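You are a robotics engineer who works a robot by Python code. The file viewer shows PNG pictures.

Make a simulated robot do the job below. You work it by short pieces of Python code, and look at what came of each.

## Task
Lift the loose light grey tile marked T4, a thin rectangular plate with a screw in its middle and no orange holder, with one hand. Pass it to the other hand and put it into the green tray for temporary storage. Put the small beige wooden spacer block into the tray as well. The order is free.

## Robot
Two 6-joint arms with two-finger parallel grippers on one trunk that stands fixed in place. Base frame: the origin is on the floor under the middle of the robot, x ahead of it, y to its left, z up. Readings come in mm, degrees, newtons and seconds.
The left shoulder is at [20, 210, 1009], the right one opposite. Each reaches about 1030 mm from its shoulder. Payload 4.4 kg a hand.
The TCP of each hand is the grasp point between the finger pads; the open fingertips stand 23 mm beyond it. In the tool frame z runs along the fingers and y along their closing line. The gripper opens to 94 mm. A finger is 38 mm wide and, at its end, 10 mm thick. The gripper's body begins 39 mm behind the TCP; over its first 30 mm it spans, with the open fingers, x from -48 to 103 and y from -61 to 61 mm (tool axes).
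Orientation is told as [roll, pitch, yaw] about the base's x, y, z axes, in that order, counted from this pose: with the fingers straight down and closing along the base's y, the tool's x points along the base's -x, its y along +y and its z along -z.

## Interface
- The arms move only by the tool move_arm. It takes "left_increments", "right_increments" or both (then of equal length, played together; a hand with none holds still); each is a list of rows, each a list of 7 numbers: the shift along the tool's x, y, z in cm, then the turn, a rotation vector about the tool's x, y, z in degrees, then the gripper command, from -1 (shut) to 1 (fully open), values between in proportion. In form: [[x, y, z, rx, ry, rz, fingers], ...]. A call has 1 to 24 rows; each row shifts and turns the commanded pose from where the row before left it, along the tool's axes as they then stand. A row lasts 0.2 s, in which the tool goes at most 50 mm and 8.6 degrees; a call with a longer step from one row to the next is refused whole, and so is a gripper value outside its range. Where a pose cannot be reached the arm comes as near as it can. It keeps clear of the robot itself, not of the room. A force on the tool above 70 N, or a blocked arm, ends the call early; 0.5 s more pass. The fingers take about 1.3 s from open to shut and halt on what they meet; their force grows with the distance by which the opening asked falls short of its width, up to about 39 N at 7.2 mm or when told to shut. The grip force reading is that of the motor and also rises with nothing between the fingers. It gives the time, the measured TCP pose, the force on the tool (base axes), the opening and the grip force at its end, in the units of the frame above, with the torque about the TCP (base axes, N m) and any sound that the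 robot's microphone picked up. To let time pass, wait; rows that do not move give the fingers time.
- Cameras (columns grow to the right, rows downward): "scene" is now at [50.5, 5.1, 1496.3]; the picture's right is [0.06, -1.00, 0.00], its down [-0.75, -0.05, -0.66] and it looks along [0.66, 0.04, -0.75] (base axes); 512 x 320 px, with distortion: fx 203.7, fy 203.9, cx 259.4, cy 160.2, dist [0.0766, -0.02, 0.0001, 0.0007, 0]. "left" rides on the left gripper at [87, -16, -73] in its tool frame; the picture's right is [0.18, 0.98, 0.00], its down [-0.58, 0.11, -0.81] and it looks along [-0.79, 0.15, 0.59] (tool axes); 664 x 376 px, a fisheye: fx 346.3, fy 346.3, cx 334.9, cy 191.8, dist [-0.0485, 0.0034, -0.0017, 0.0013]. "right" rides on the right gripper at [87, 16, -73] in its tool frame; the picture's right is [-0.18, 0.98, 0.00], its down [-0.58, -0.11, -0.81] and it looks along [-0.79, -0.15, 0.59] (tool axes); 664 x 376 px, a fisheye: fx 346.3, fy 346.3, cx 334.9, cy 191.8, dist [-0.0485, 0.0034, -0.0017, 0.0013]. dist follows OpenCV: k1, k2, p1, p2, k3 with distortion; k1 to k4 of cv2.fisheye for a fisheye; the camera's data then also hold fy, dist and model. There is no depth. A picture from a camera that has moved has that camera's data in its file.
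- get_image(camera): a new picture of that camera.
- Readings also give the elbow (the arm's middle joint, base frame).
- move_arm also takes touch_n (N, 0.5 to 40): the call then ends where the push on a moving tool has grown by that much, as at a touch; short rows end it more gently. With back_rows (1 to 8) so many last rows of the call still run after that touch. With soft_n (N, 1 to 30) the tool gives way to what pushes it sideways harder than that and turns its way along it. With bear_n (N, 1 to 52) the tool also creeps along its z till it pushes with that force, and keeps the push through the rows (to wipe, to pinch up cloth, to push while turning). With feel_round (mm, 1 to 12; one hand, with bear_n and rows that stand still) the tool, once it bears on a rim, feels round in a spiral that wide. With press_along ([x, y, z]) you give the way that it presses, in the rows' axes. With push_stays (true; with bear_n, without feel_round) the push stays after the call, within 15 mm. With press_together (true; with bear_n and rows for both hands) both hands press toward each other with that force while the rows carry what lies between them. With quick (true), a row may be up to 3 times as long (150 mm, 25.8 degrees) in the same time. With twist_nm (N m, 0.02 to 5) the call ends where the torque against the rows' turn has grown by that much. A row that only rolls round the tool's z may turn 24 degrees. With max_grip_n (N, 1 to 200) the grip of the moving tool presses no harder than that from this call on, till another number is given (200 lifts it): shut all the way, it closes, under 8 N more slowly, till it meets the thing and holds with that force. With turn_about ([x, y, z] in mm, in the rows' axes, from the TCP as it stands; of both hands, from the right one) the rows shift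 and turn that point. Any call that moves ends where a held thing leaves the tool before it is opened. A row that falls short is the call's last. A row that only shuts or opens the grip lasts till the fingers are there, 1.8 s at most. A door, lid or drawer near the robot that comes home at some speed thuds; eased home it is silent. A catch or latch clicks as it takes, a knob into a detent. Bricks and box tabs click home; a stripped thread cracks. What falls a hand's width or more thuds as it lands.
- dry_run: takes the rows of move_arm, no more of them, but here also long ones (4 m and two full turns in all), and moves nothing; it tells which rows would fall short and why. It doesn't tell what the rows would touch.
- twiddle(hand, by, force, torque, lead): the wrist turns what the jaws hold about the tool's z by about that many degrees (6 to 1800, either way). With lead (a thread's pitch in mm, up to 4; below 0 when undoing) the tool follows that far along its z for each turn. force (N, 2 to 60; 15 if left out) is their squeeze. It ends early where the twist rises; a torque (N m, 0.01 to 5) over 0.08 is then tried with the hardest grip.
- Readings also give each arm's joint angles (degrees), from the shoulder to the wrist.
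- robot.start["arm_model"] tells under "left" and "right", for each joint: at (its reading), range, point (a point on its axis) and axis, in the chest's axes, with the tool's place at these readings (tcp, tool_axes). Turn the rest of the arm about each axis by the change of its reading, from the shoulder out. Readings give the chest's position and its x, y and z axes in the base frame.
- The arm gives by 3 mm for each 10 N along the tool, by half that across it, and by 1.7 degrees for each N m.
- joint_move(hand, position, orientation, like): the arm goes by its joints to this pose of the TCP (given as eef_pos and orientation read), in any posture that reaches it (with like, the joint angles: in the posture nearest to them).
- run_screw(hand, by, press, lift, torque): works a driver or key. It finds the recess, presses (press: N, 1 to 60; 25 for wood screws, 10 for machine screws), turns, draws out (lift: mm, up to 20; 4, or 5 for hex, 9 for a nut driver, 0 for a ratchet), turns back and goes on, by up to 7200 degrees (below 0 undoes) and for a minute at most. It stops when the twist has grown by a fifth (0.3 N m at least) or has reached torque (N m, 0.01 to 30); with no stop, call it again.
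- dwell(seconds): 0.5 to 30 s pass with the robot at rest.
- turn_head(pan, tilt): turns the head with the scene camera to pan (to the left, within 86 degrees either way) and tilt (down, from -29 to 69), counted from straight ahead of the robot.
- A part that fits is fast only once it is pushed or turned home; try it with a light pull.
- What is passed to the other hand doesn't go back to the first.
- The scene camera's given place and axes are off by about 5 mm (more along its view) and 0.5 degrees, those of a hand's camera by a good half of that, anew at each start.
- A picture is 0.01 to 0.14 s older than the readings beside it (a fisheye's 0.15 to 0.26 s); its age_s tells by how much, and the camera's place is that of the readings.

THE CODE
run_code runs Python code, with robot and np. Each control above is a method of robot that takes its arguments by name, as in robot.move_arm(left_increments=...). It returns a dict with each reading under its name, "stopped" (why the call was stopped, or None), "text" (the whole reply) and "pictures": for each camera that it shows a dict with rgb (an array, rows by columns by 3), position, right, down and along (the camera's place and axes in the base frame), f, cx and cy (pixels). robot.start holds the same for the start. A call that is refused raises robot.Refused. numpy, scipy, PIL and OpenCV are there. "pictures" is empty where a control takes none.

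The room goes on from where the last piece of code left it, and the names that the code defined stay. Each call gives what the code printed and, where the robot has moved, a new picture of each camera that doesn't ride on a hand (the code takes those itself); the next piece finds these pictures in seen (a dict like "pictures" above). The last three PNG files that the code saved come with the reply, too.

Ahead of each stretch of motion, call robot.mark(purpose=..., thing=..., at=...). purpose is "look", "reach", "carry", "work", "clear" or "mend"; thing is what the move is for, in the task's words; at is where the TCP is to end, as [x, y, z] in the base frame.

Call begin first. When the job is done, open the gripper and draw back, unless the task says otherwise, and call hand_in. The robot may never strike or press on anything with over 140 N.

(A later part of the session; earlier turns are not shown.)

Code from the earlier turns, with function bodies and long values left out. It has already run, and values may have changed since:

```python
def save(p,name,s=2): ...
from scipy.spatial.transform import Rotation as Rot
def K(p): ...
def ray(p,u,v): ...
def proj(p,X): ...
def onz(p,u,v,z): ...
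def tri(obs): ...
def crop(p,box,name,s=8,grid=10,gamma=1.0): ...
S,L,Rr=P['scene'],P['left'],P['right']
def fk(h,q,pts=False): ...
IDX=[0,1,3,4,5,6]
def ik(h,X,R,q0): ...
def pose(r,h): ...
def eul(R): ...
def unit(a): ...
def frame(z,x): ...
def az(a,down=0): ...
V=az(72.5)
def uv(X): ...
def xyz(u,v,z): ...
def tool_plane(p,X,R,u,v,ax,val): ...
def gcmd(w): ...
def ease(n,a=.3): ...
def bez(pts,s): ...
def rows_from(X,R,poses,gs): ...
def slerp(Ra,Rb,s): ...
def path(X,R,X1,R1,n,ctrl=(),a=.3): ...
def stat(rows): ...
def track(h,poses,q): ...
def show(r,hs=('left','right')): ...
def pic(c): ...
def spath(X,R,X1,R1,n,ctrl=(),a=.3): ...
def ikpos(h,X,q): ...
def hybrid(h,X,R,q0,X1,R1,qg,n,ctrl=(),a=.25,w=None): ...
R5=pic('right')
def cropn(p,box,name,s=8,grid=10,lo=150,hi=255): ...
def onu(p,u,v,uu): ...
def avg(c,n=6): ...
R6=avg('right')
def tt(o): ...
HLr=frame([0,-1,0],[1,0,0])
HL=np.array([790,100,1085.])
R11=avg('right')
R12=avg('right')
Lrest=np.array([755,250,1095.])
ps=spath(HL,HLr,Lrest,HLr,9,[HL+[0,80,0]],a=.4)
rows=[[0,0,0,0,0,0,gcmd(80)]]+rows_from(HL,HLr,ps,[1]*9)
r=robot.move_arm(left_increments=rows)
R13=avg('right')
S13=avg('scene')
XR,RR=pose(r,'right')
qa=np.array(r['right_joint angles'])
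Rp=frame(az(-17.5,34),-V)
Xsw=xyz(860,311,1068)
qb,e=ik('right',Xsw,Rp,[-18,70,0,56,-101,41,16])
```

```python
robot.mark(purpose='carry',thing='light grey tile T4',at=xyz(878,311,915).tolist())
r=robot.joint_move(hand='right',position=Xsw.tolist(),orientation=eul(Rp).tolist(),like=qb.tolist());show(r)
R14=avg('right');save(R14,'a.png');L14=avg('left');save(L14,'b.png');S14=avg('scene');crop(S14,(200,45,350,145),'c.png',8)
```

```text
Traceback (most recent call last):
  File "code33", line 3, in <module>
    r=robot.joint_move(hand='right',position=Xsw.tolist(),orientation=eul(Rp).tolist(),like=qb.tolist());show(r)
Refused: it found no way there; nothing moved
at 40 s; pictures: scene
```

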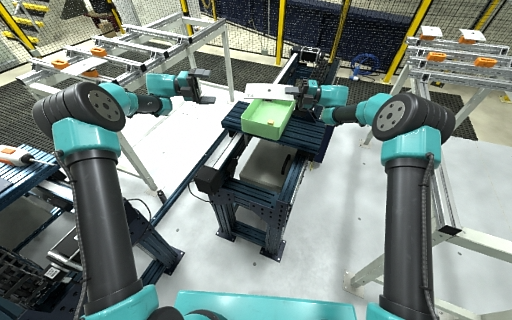

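```python
def jac(h,q):
    X,R=fk(h,q);J=[]
    for i in IDX:
        qq=np.array(q,float);qq[i]+=.01;X1,R1_=fk(h,qq);J.append(np.r_[(X1-X)/300,Rot.from_matrix(R1_@R.T).as_rotvec()]/np.radians(.01))
    return np.array(J).T
qa,_=ik('right',XR,RR,r['right_joint angles'])
n=20
qs=[qa+(qb-qa)*s for s in ease(n,.25)];ps=[fk('right',q) for q in qs]
rows=rows_from(XR,RR,ps,[-1]*n);print(stat(rows))
tr=track('right',ps,qa)
for q,t in zip(qs,tr): print(q.round(0),t.round(0),np.linalg.svd(jac('right',q))[1][-1].round(3),np.linalg.det(jac('right',q)).round(2))
d=robot.dry_run(right_increments=rows);print(d)
```

```text
(20, np.float64(25.0), np.float64(7.7))
[   2.   58.    0.   72. -104.  -81.  -40.] [   2.   58.    0.   72. -104.  -81.  -40.    0.] 0.38 -3.73
[   2.   58.    0.   72. -103.  -79.  -39.] [   2.   58.    0.   72. -103.  -79.  -39.    0.] 0.372 -3.68
[   1.   59.    0.   71. -102.  -75.  -38.] [   1.   59.    0.   71. -102.  -75.  -38.    0.] 0.36 -3.58
[  -0.   59.    0.   70. -101.  -69.  -36.] [  -0.   59.    0.   70. -101.  -69.  -36.    0.] 0.341 -3.42
[  -2.   60.    0.   69. -100.  -61.  -34.] [  -2.   60.    0.   69. -100.  -61.  -34.    0.] 0.314 -3.16
[ -4.  60.   0.  68. -99. -52. -31.] [ -4.  60.   0.  68. -99. -52. -31.   0.] 0.28 -2.81
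[ -5.  61.   0.  67. -97. -44. -29.] [ -5.  61.   0.  67. -97. -44. -29.   0.] 0.242 -2.41
[ -7.  61.   0.  66. -96. -35. -26.] [ -7.  61.   0.  66. -96. -35. -26.   0.] 0.199 -1.97
[ -9.  62.   0.  64. -94. -27. -24.] [ -9.  62.   0.  64. -94. -27. -24.   0.] 0.153 -1.51
[-11.  63.   0.  63. -93. -18. -21.] [-11.  63.   0.  63. -93. -18. -21.   0.] 0.105 -1.02
[-13.  63.   0.  62. -92. -10. -19.] [-13.  63.   0.  62. -92. -10. -19.   0.] 0.056 -0.53
[-14.  64.   0.  61. -90.  -1. -16.] [-14.  64.   0.  61. -90.  -1. -16.   0.] 0.006 -0.06
[-16.  64.   0.  59. -89.   8. -14.] [-16.  64.   0.  59. -89.   8. -14.   0.] 0.043 0.4
[-18.  65.   0.  58. -87.  16. -11.] [-18.  65.   0.  58. -87.  16. -11.   0.] 0.089 0.83
[-20.  66.   0.  57. -86.  25.  -9.] [-20.  66.   0.  57. -86.  25.  -9.   0.] 0.13 1.22
[-21.  66.   0.  56. -85.  32.  -7.] [-21.  66.   0.  56. -85.  32.  -7.   0.] 0.162 1.53
[-23.  67.   0.  55. -84.  38.  -5.] [-23.  67.   0.  55. -84.  38.  -5.   0.] 0.182 1.75
[-23.  67.   0.  54. -83.  43.  -4.] [-23.  67.   0.  54. -83.  43.  -4.   0.] 0.194 1.88
[-24.  67.   0.  54. -82.  45.  -3.] [-24.  67.   0.  54. -82.  45.  -3.   0.] 0.2 1.95
[-24.  67.   0.  54. -82.  46.  -3.] [-24.  67.   0.  54. -82.  46.  -3.   0.] 0.202 1.98
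{'stopped': None, 'text': 'every row is in reach', 'every row is in reach': '', 'pictures': {}}
at 40 s; pictures: scene
```

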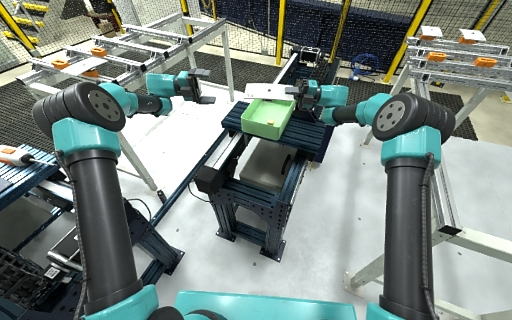

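```python
best=None
for n in (20,21,22):
    for a in (.2,.25,.3):
        qs=[qa+(qb-qa)*s for s in ease(n,a)];m=min(abs(q[5]) for q in qs)
        if best is None or m>best[0]: best=(m,n,a,qs)
m,n,a,qs=best;ps=[fk('right',q) for q in qs]
rows=rows_from(XR,RR,ps,[-1]*n);print(m,a,stat(rows))
d=robot.dry_run(right_increments=rows+rows_from(*ps[-1],[(xyz(878,311,915),frame(az(-17.5,31),-V))],[-1]))['text'];print(d)
if 'every row is in reach' in d:
    r=robot.move_arm(right_increments=rows);show(r);print(Xsw,eul(Rp))
    R14=avg('right');save(R14,'a.png');L14=avg('left');save(L14,'b.png');S14=avg('scene');crop(S14,(200,45,350,145),'c.png',8)
```

```text
3.714919550922545 0.3 (21, np.float64(24.1), np.float64(7.8))
every row is in reach
t 44.6 stopped None
left eef_pos=[754.6, 251.2, 1095.1] orientation=[90.0, 0.2, -179.9] contact_force=[0.5, -0.9, 0.0] moment=[-0.01, 0.0, -0.03] width=93.4 grasp_force=0.1 joint angles=[15.7, 50.3, 0.0, 72.2, -115.1, -91.6, -35.9]
right eef_pos=[912.3, 37.0, 1069.6] orientation=[-55.9, -0.4, 72.2] contact_force=[-0.6, -0.9, -1.0] moment=[0.06, 0.08, 0.0] width=4.0 grasp_force=39.0 joint angles=[-24.2, 66.9, 0.0, 53.9, -82.0, 46.0, -2.3]
[ 913.72   38.   1068.  ] [-56.    0.   72.5]
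at 45 s; pictures: scene, a.png, b.png, c.png
```

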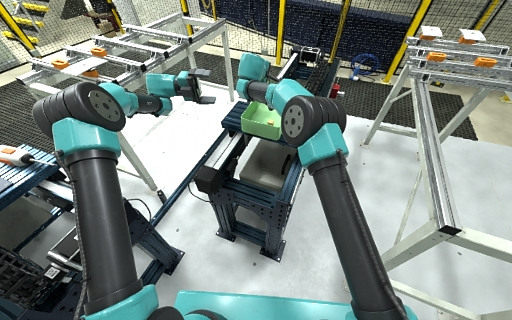

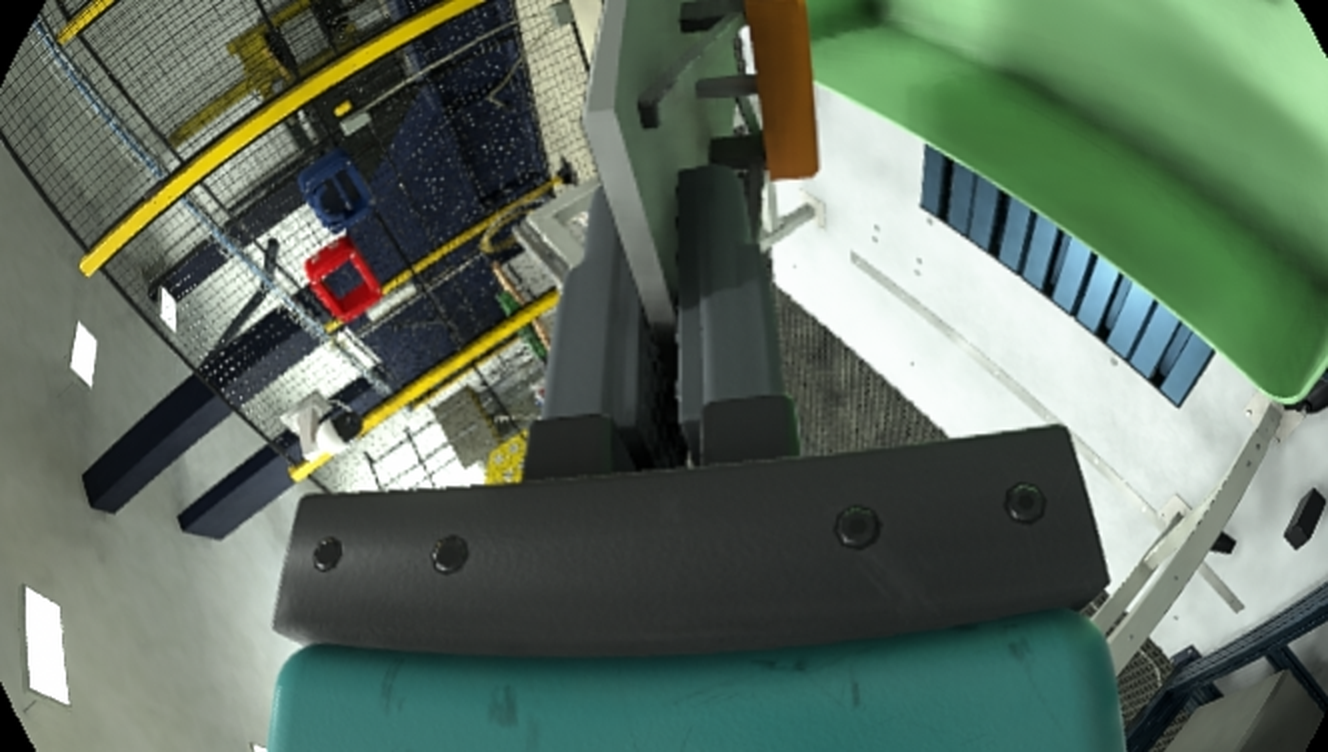

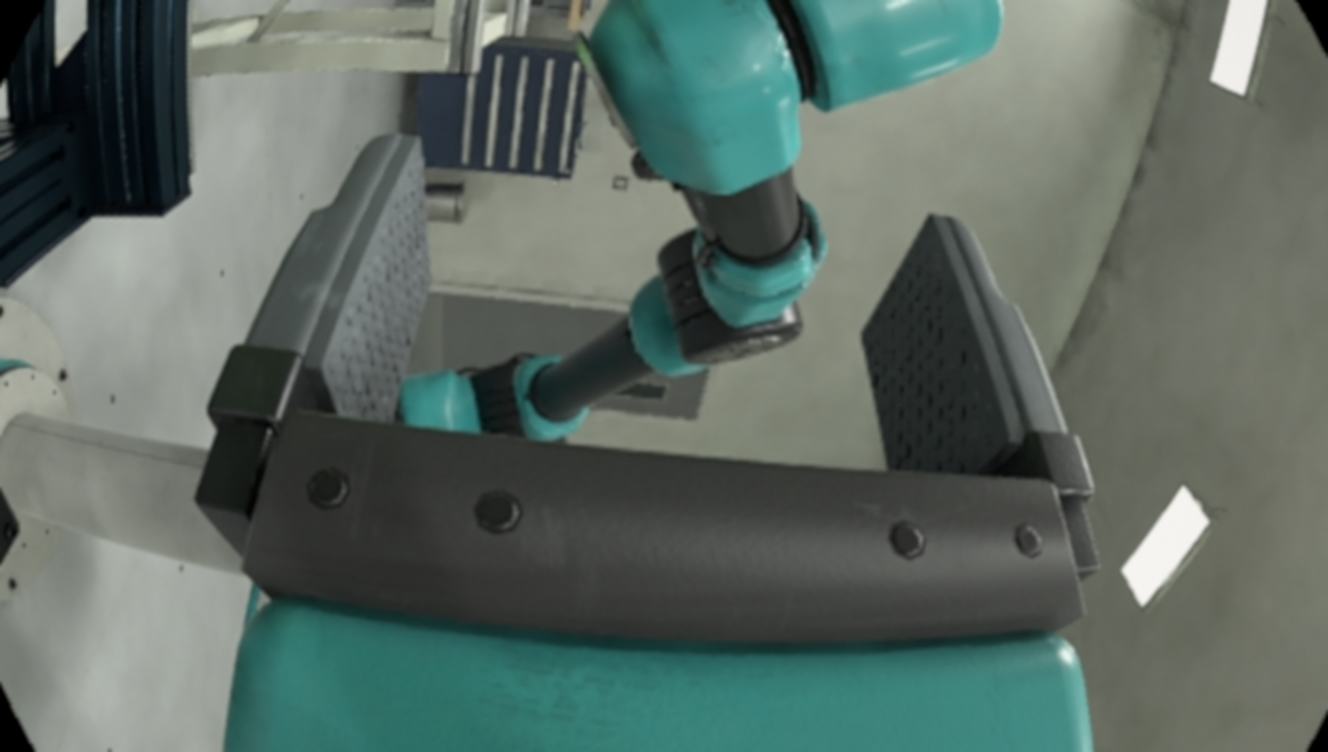

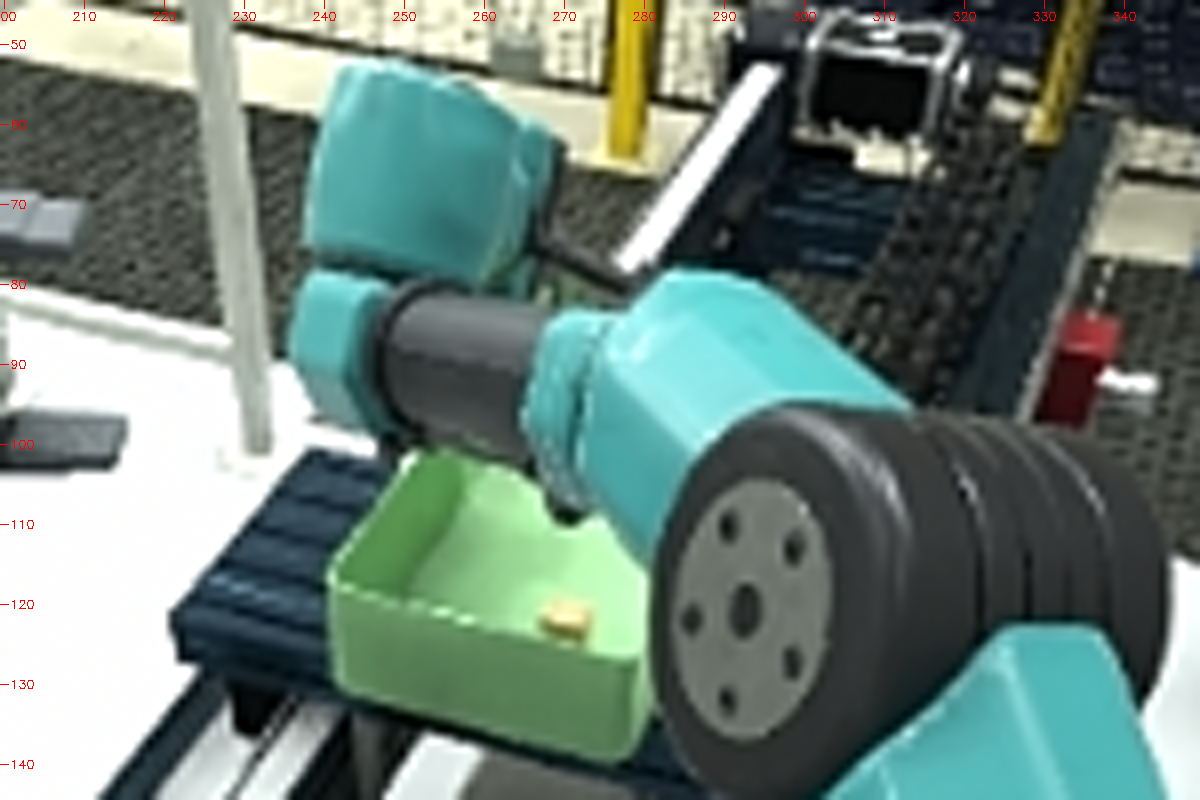

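```python
print('left rim',np.array([uv(onz(R14,*a,897)) for a in [(409,41),(460,70),(550,135),(620,188)]]))
print('NL rim',uv(onz(R14,645,202,897)),uv(tri([(R14,645,202),(R6,182,183)])[0]))
print('floor corner',uv(onz(R14,439,10,816)),'floor edge',uv(onz(R14,520,48,816)),uv(onz(R14,650,135,816)))
crop(R14,(340,0,480,110),'a.png',8,10,gamma=.8)
```

```text
left rim [[1012.21  391.73  897.  ]
 [ 947.66  394.73  897.  ]
 [ 851.21  401.54  897.  ]
 [ 781.26  398.22  897.  ]]
NL rim [758.61 391.31 897.  ] [760.79 380.49 906.51]
floor corner [1044.73  393.09  816.  ] floor edge [933.44 394.58 816.  ] [778.95 394.17 816.  ]
at 45 s; pictures: a.png
```

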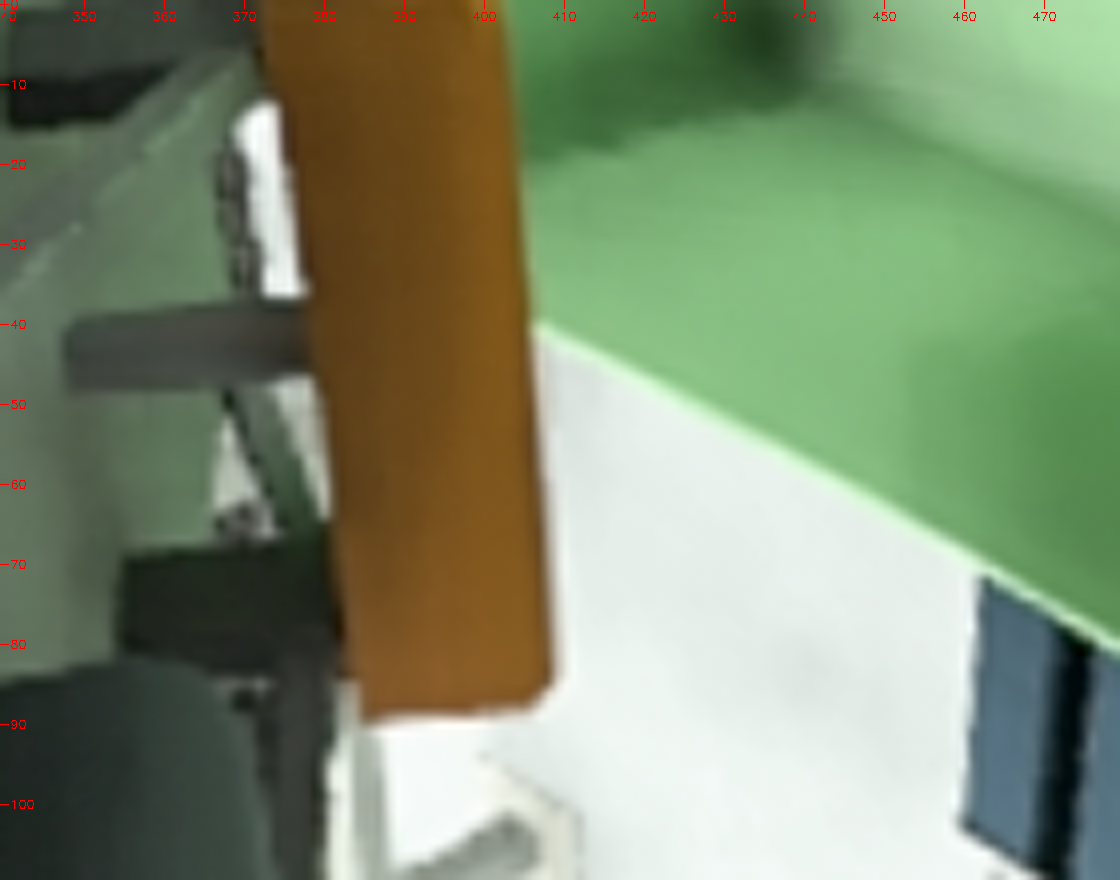

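```python
XR,RR=pose(r,'right')
Rq=frame(az(-17.5,31),-V);Q1=xyz(883,313,934)
rows=rows_from(XR,RR,spath(XR,RR,Q1,Rq,11,a=.4),[-1]*11)
r=robot.move_arm(right_increments=rows);show(r,['right']);XR,RR=pose(r,'right');print(uv(XR))
R15=avg('right',2);save(R15,'a.png')
if r['stopped'] is None and np.linalg.norm(np.array(r['right_contact_force'])+[0,0,1.3])<2.5 and r['right_moment'][1]>0.03:
    Q2=xyz(883,313,907);n=9
    rows=rows_from(XR,RR,[(XR+(Q2-XR)*(i+1)/n,slerp(RR,Rq,(i+1)/n)) for i in range(n)],[-1]*n)
    r=robot.move_arm(right_increments=rows,touch_n=2.0);show(r,['right']);XR,RR=pose(r,'right');print(uv(XR))
    R16=avg('right',4);save(R16,'b.png');S16=avg('scene');crop(S16,(200,65,350,165),'c.png',8)
```

```text
t 47.3 stopped None
right eef_pos=[938.2, 32.8, 934.8] orientation=[-58.9, 0.3, 72.6] contact_force=[-0.1, -0.2, -0.3] moment=[0.01, 0.1, 0.0] width=4.0 grasp_force=38.4 joint angles=[-18.9, 76.7, 0.0, 52.9, -98.6, 41.9, 12.7]
[884.91 313.4  934.8 ]
t 48.9 stopped stopped in row 6 (right hand): the force on the tool changed by as much as was asked; the commanded pose now lies on the row's line, as far along as the tool got
right eef_pos=[936.8, 32.8, 921.7] orientation=[-59.6, 0.0, 72.7] contact_force=[-0.2, -0.3, 0.1] moment=[0.0, -0.18, -0.05] width=4.0 grasp_force=39.4 joint angles=[-18.4, 77.2, 0.0, 53.7, -101.4, 41.8, 15.7]
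[883.58 312.98 921.7 ]
at 49 s; pictures: scene, a.png, b.png, c.png
```

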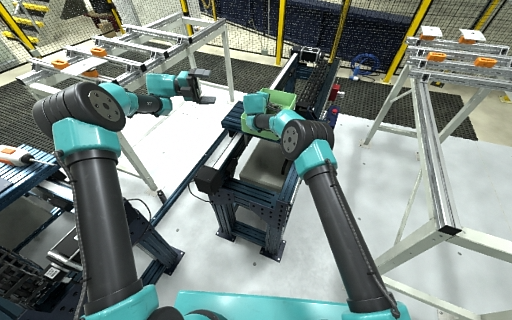

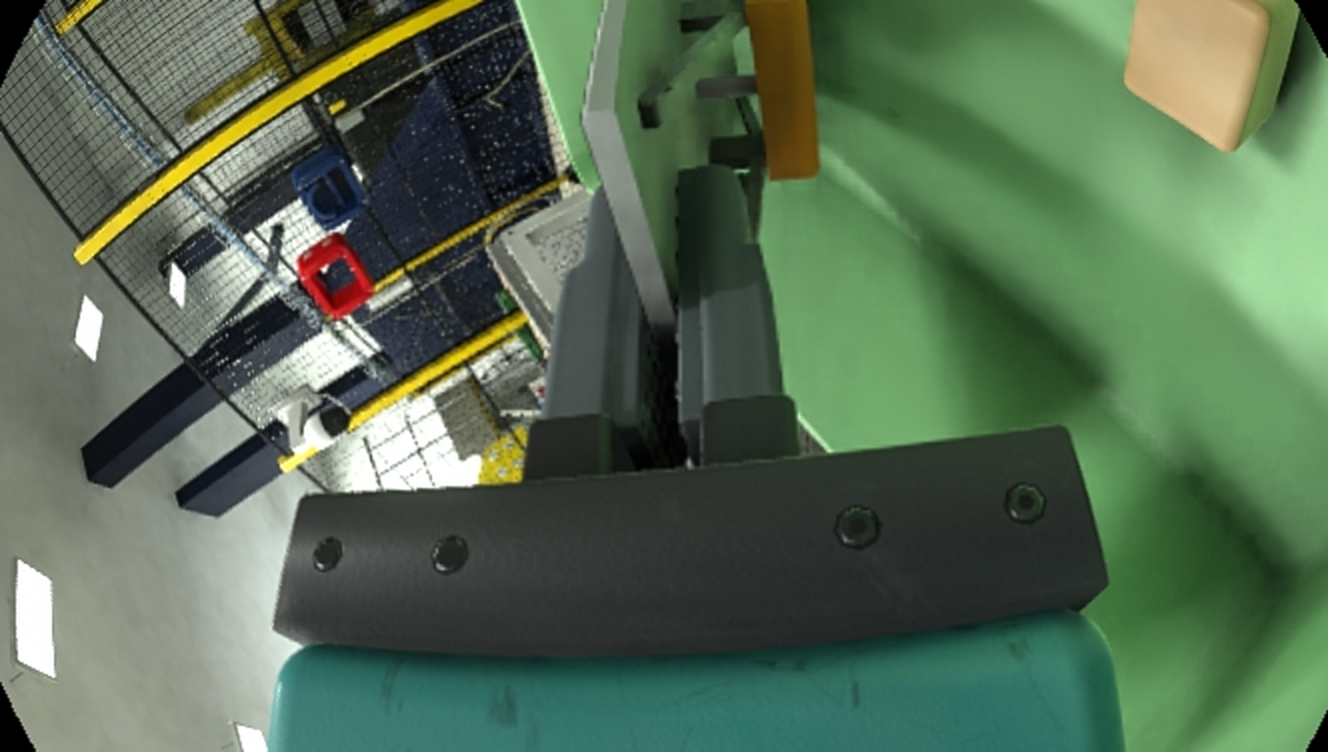

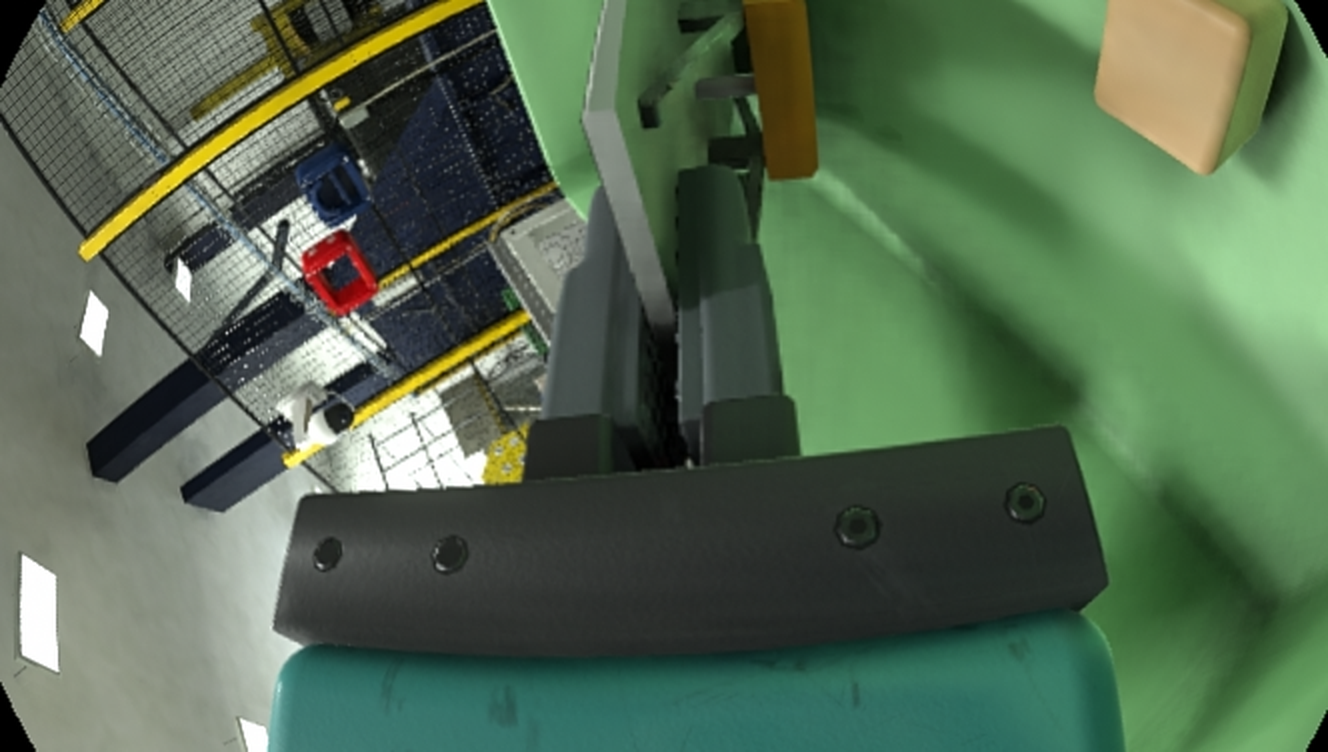

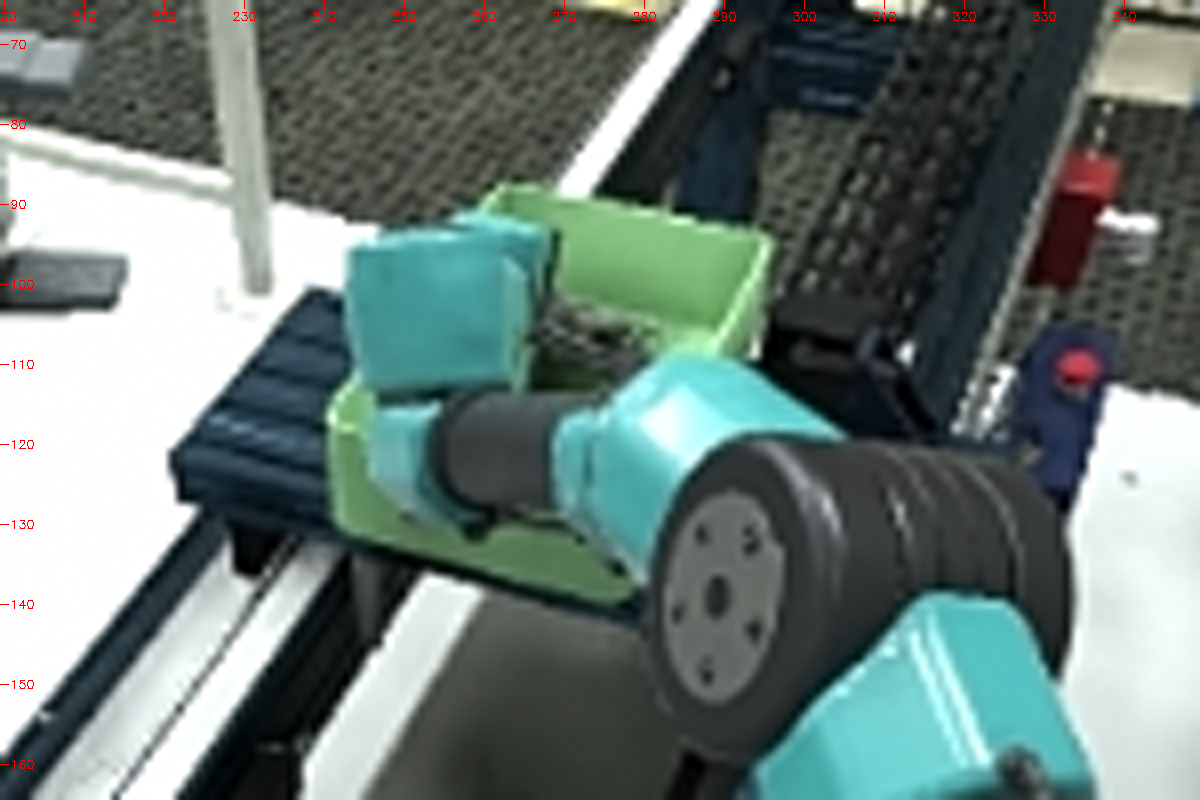

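```python
print('spacer top left corners',uv(onz(R16,548,50,844)),uv(onz(R16,603,87,844)),uv(tri([(R16,603,87),(R5,308,36.5)])[0]))
n=12;Q3=xyz(881.5,314,887);Rq3=frame(az(-17.5,38),-V)
ps=spath(XR,RR,Q3,Rq3,n,a=.3);ws=np.linspace(13,94,n-1).tolist()+[94]
for (X,R),w in zip(ps,ws):
    E=uv(X+R@[0,w/2,-10]);print(round(w),E.round(0),np.hypot(E[0]-1028.5,E[2]-815).round(1))
rows=rows_from(XR,RR,ps,[gcmd(w) for w in ws])
d=robot.dry_run(right_increments=rows)['text'];print(d)
if 'every row is in reach' in d and uv(onz(R16,603,87,844))[1]<292:
    robot.mark(purpose='carry',thing='light grey tile T4',at=Q3.tolist())
    r=robot.move_arm(right_increments=rows);print(r['text']);XR,RR=pose(r,'right');print(uv(XR))
    R17=avg('right',4);save(R17,'b.png');S17=avg('scene');crop(S17,(200,65,350,165),'c.png',8)
```

```text
spacer top left corners [859.77 282.51 844.  ] [836.05 282.53 844.  ] [833.97 279.65 850.04]
13 [872. 313. 921.] 189.1
21 [869. 313. 915.] 188.1
29 [867. 313. 909.] 186.9
37 [865. 313. 902.] 185.7
45 [862. 313. 895.] 184.7
54 [859. 313. 888.] 184.3
62 [856. 314. 881.] 184.2
70 [853. 314. 874.] 184.6
78 [850. 314. 867.] 185.5
86 [848. 314. 861.] 186.8
94 [845. 314. 857.] 188.4
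94 [845. 314. 856.] 188.4
every row is in reach
time: 51.5
left_eef_pos: [754.6, 251.2, 1095.0]
left_orientation: [90.0, 0.2, -179.9]
left_contact_force: [1.4, 0.2, -0.1]
left_moment: [0.0, 0.01, 0.0]
left_width: 93.4
left_grasp_force: 0.1
left_joint angles: [15.7, 50.3, 0.0, 72.2, -115.1, -91.6, -35.9]
left_elbow: [389.0, 396.0, 1222.5]
right_eef_pos: [934.3, 33.9, 887.4]
right_orientation: [-51.3, 0.0, 72.3]
right_contact_force: [-1.1, 0.4, 0.6]
right_moment: [0.0, 0.02, 0.01]
right_width: 93.7
right_grasp_force: 0.1
right_joint angles: [-19.0, 80.4, 0.0, 48.6, -86.6, 41.0, 3.7]
right_elbow: [460.3, -81.6, 1094.2]
right joints allow a turn about the tool's z of: [170.0, -170.0]
chest position: [0.4, 0.7, 1008.3]
chest axes: [[1.0, 0.0, 0.0], [0.0, 1.0, 0.0], [0.0, 0.0, 1.0]]
head pan, tilt: [3.6, 48.5]
[880.86 313.28 887.4 ]
at 52 s; pictures: scene, b.png, c.png
```

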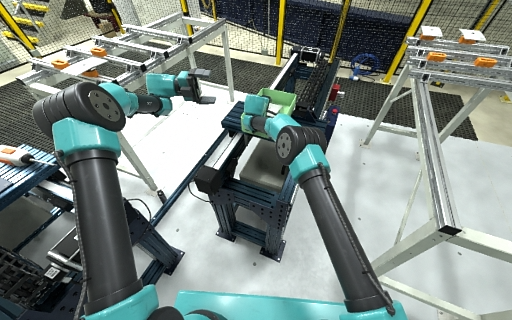

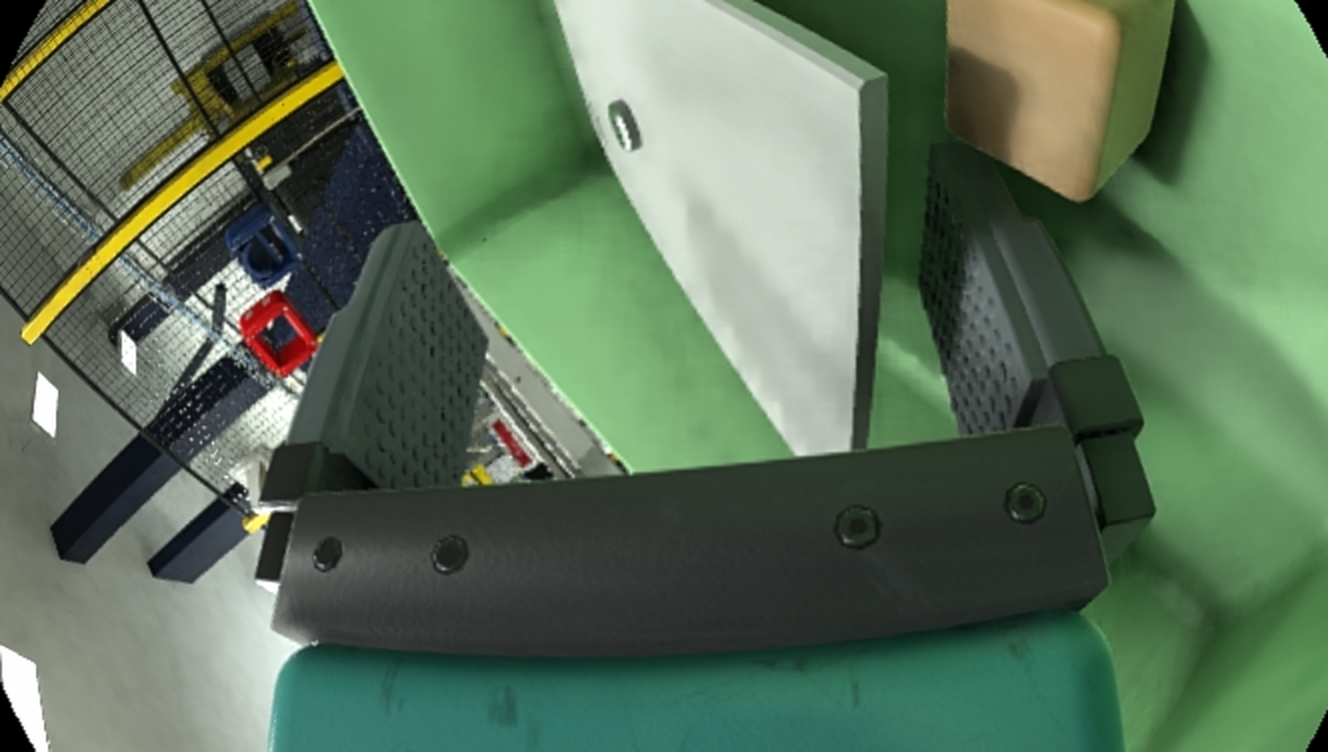

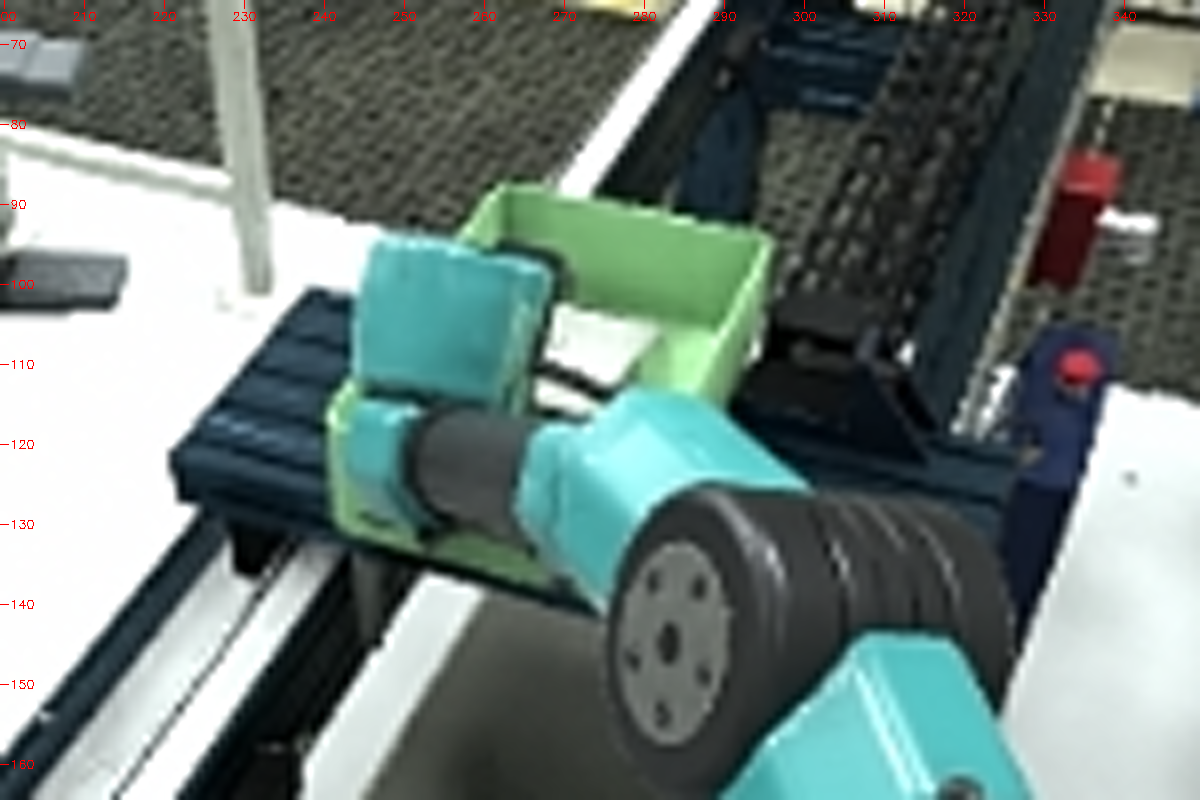

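```python
c=tool_plane(R17,XR,RR,443,39,0,52);print('edge in tool',c,uv(XR+RR@c), tool_plane(R17,XR,RR,437,180,2,c[2]))
E=XR+RR@c
Out=xyz(770,240,1045)
ps=spath(XR,RR,Out,RR,14,[XR+RR@[0,-6,-50],XR+RR@[0,-14,-66],xyz(825,310,1010)],a=.4)
gap=[]
for X,R in spath(XR,RR,Out,RR,80,[XR+RR@[0,-6,-50],XR+RR@[0,-14,-66],xyz(825,310,1010)],a=.4):
    e=R.T@(E-X);m=R.T@(xyz(761,313,899)-X)
    dt=np.hypot(max(47-e[1],e[1]-61,0),max(e[2]-23,0));dr=np.hypot(max(m[1]-61,0),max(-69-m[2],m[2]-23,0));gap.append((dt,dr))
gap=np.min(gap,0);print('gaps tile, rim',gap)
rows=rows_from(XR,RR,ps,[1]*14);d=robot.dry_run(right_increments=rows)['text'];print(d,stat(rows))
if gap.min()>3 and 'every row is in reach' in d:
    robot.mark(purpose='clear',thing='light grey tile T4',at=Out.tolist())
    r=robot.move_arm(right_increments=rows);show(r);print([l for l in r['text'].splitlines() if 'sound' in l.lower()])
    R18=avg('right',4);save(R18,'b.png');S18=avg('scene');crop(S18,(200,65,350,165),'c.png',8)
```

```text
edge in tool [ 52.    33.04 -10.26] [852.02 261.38 868.03] [  3.73  32.78 -10.26]
gaps tile, rim [9.38 9.13]
every row is in reach (14, np.float64(26.8), np.float64(0.0))
t 54.6 stopped None
left eef_pos=[754.6, 251.1, 1095.0] orientation=[90.0, 0.2, -179.9] contact_force=[0.5, 0.3, 0.0] moment=[0.03, 0.04, 0.02] width=93.4 grasp_force=0.0 joint angles=[15.7, 50.3, 0.0, 72.2, -115.1, -91.6, -35.9]
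right eef_pos=[806.1, -2.3, 1045.2] orientation=[-51.5, 0.0, 72.3] contact_force=[-1.4, -0.8, 0.6] moment=[0.03, -0.01, -0.03] width=93.7 grasp_force=0.0 joint angles=[-23.0, 51.0, 0.0, 88.8, -95.7, 44.1, 19.7]
[]
at 55 s; pictures: scene, b.png, c.png
```

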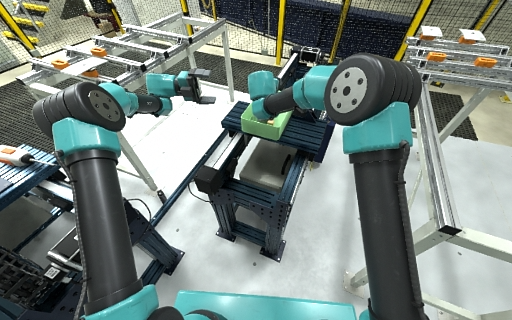

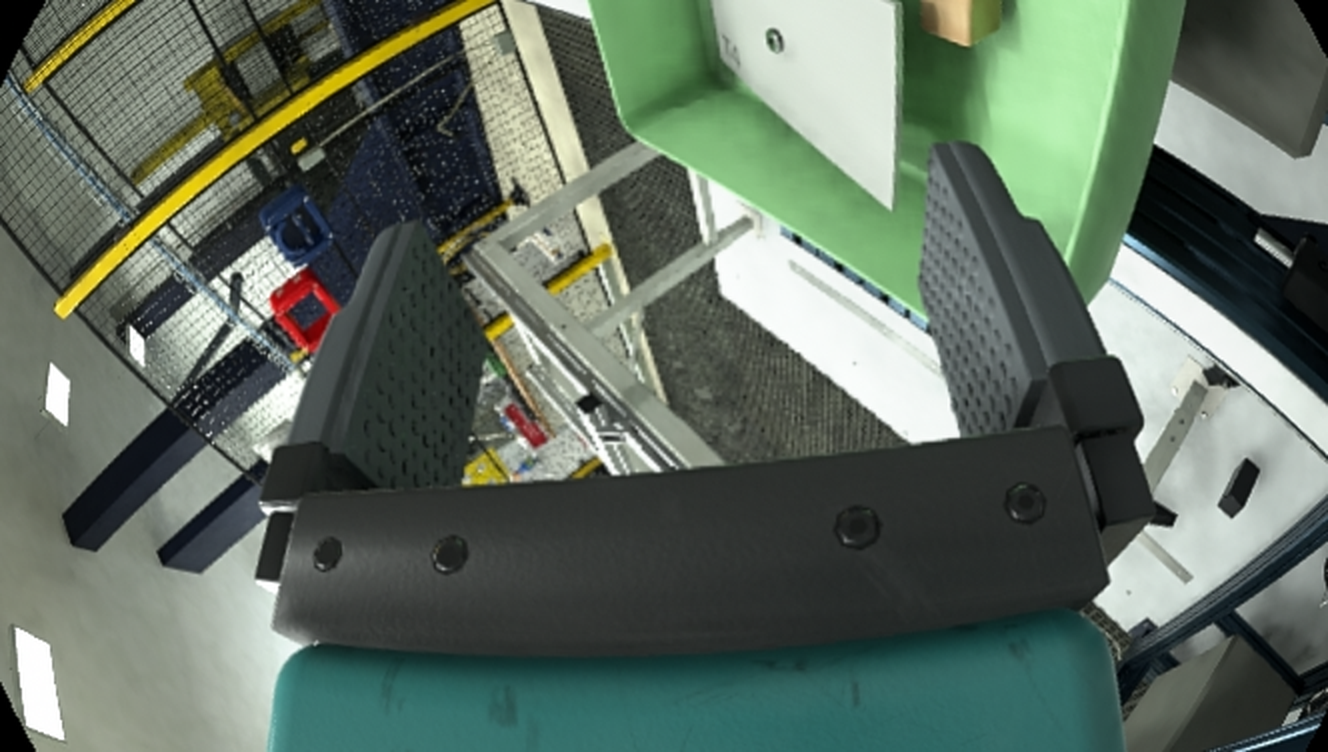

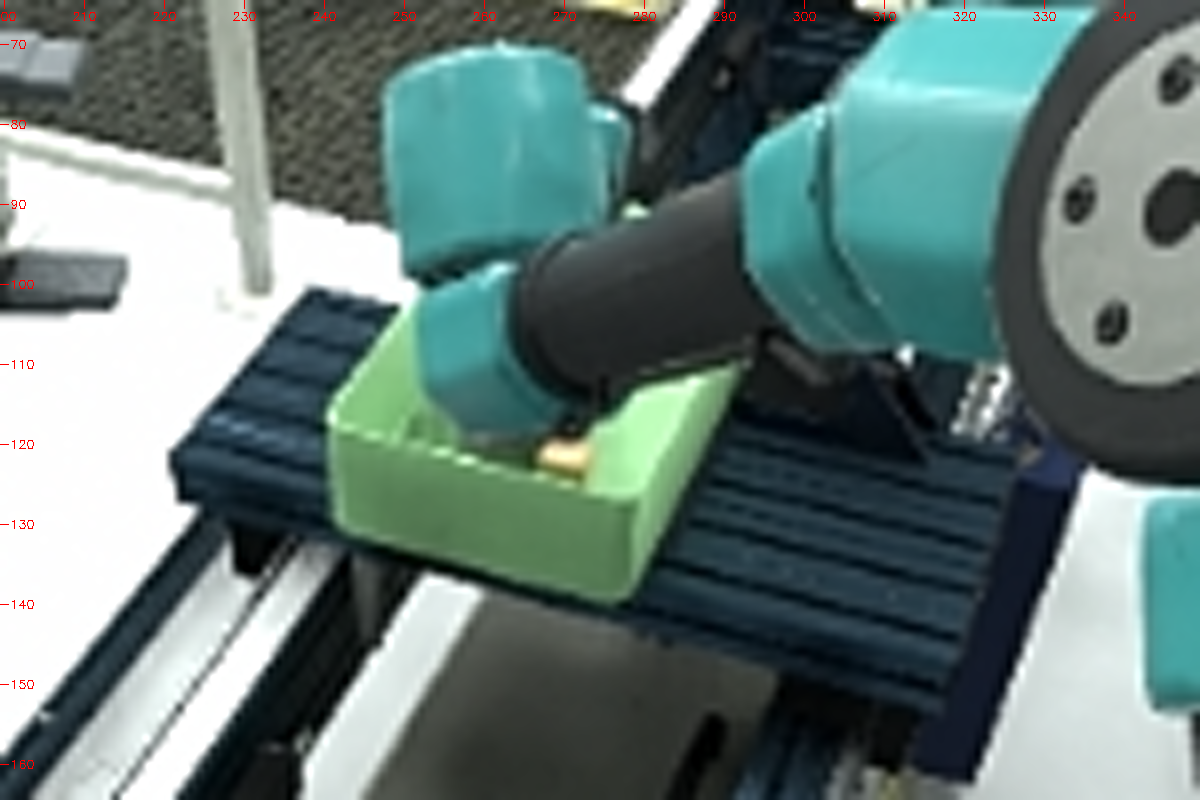

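Request:
hand_in()

```text
Handed in.
```

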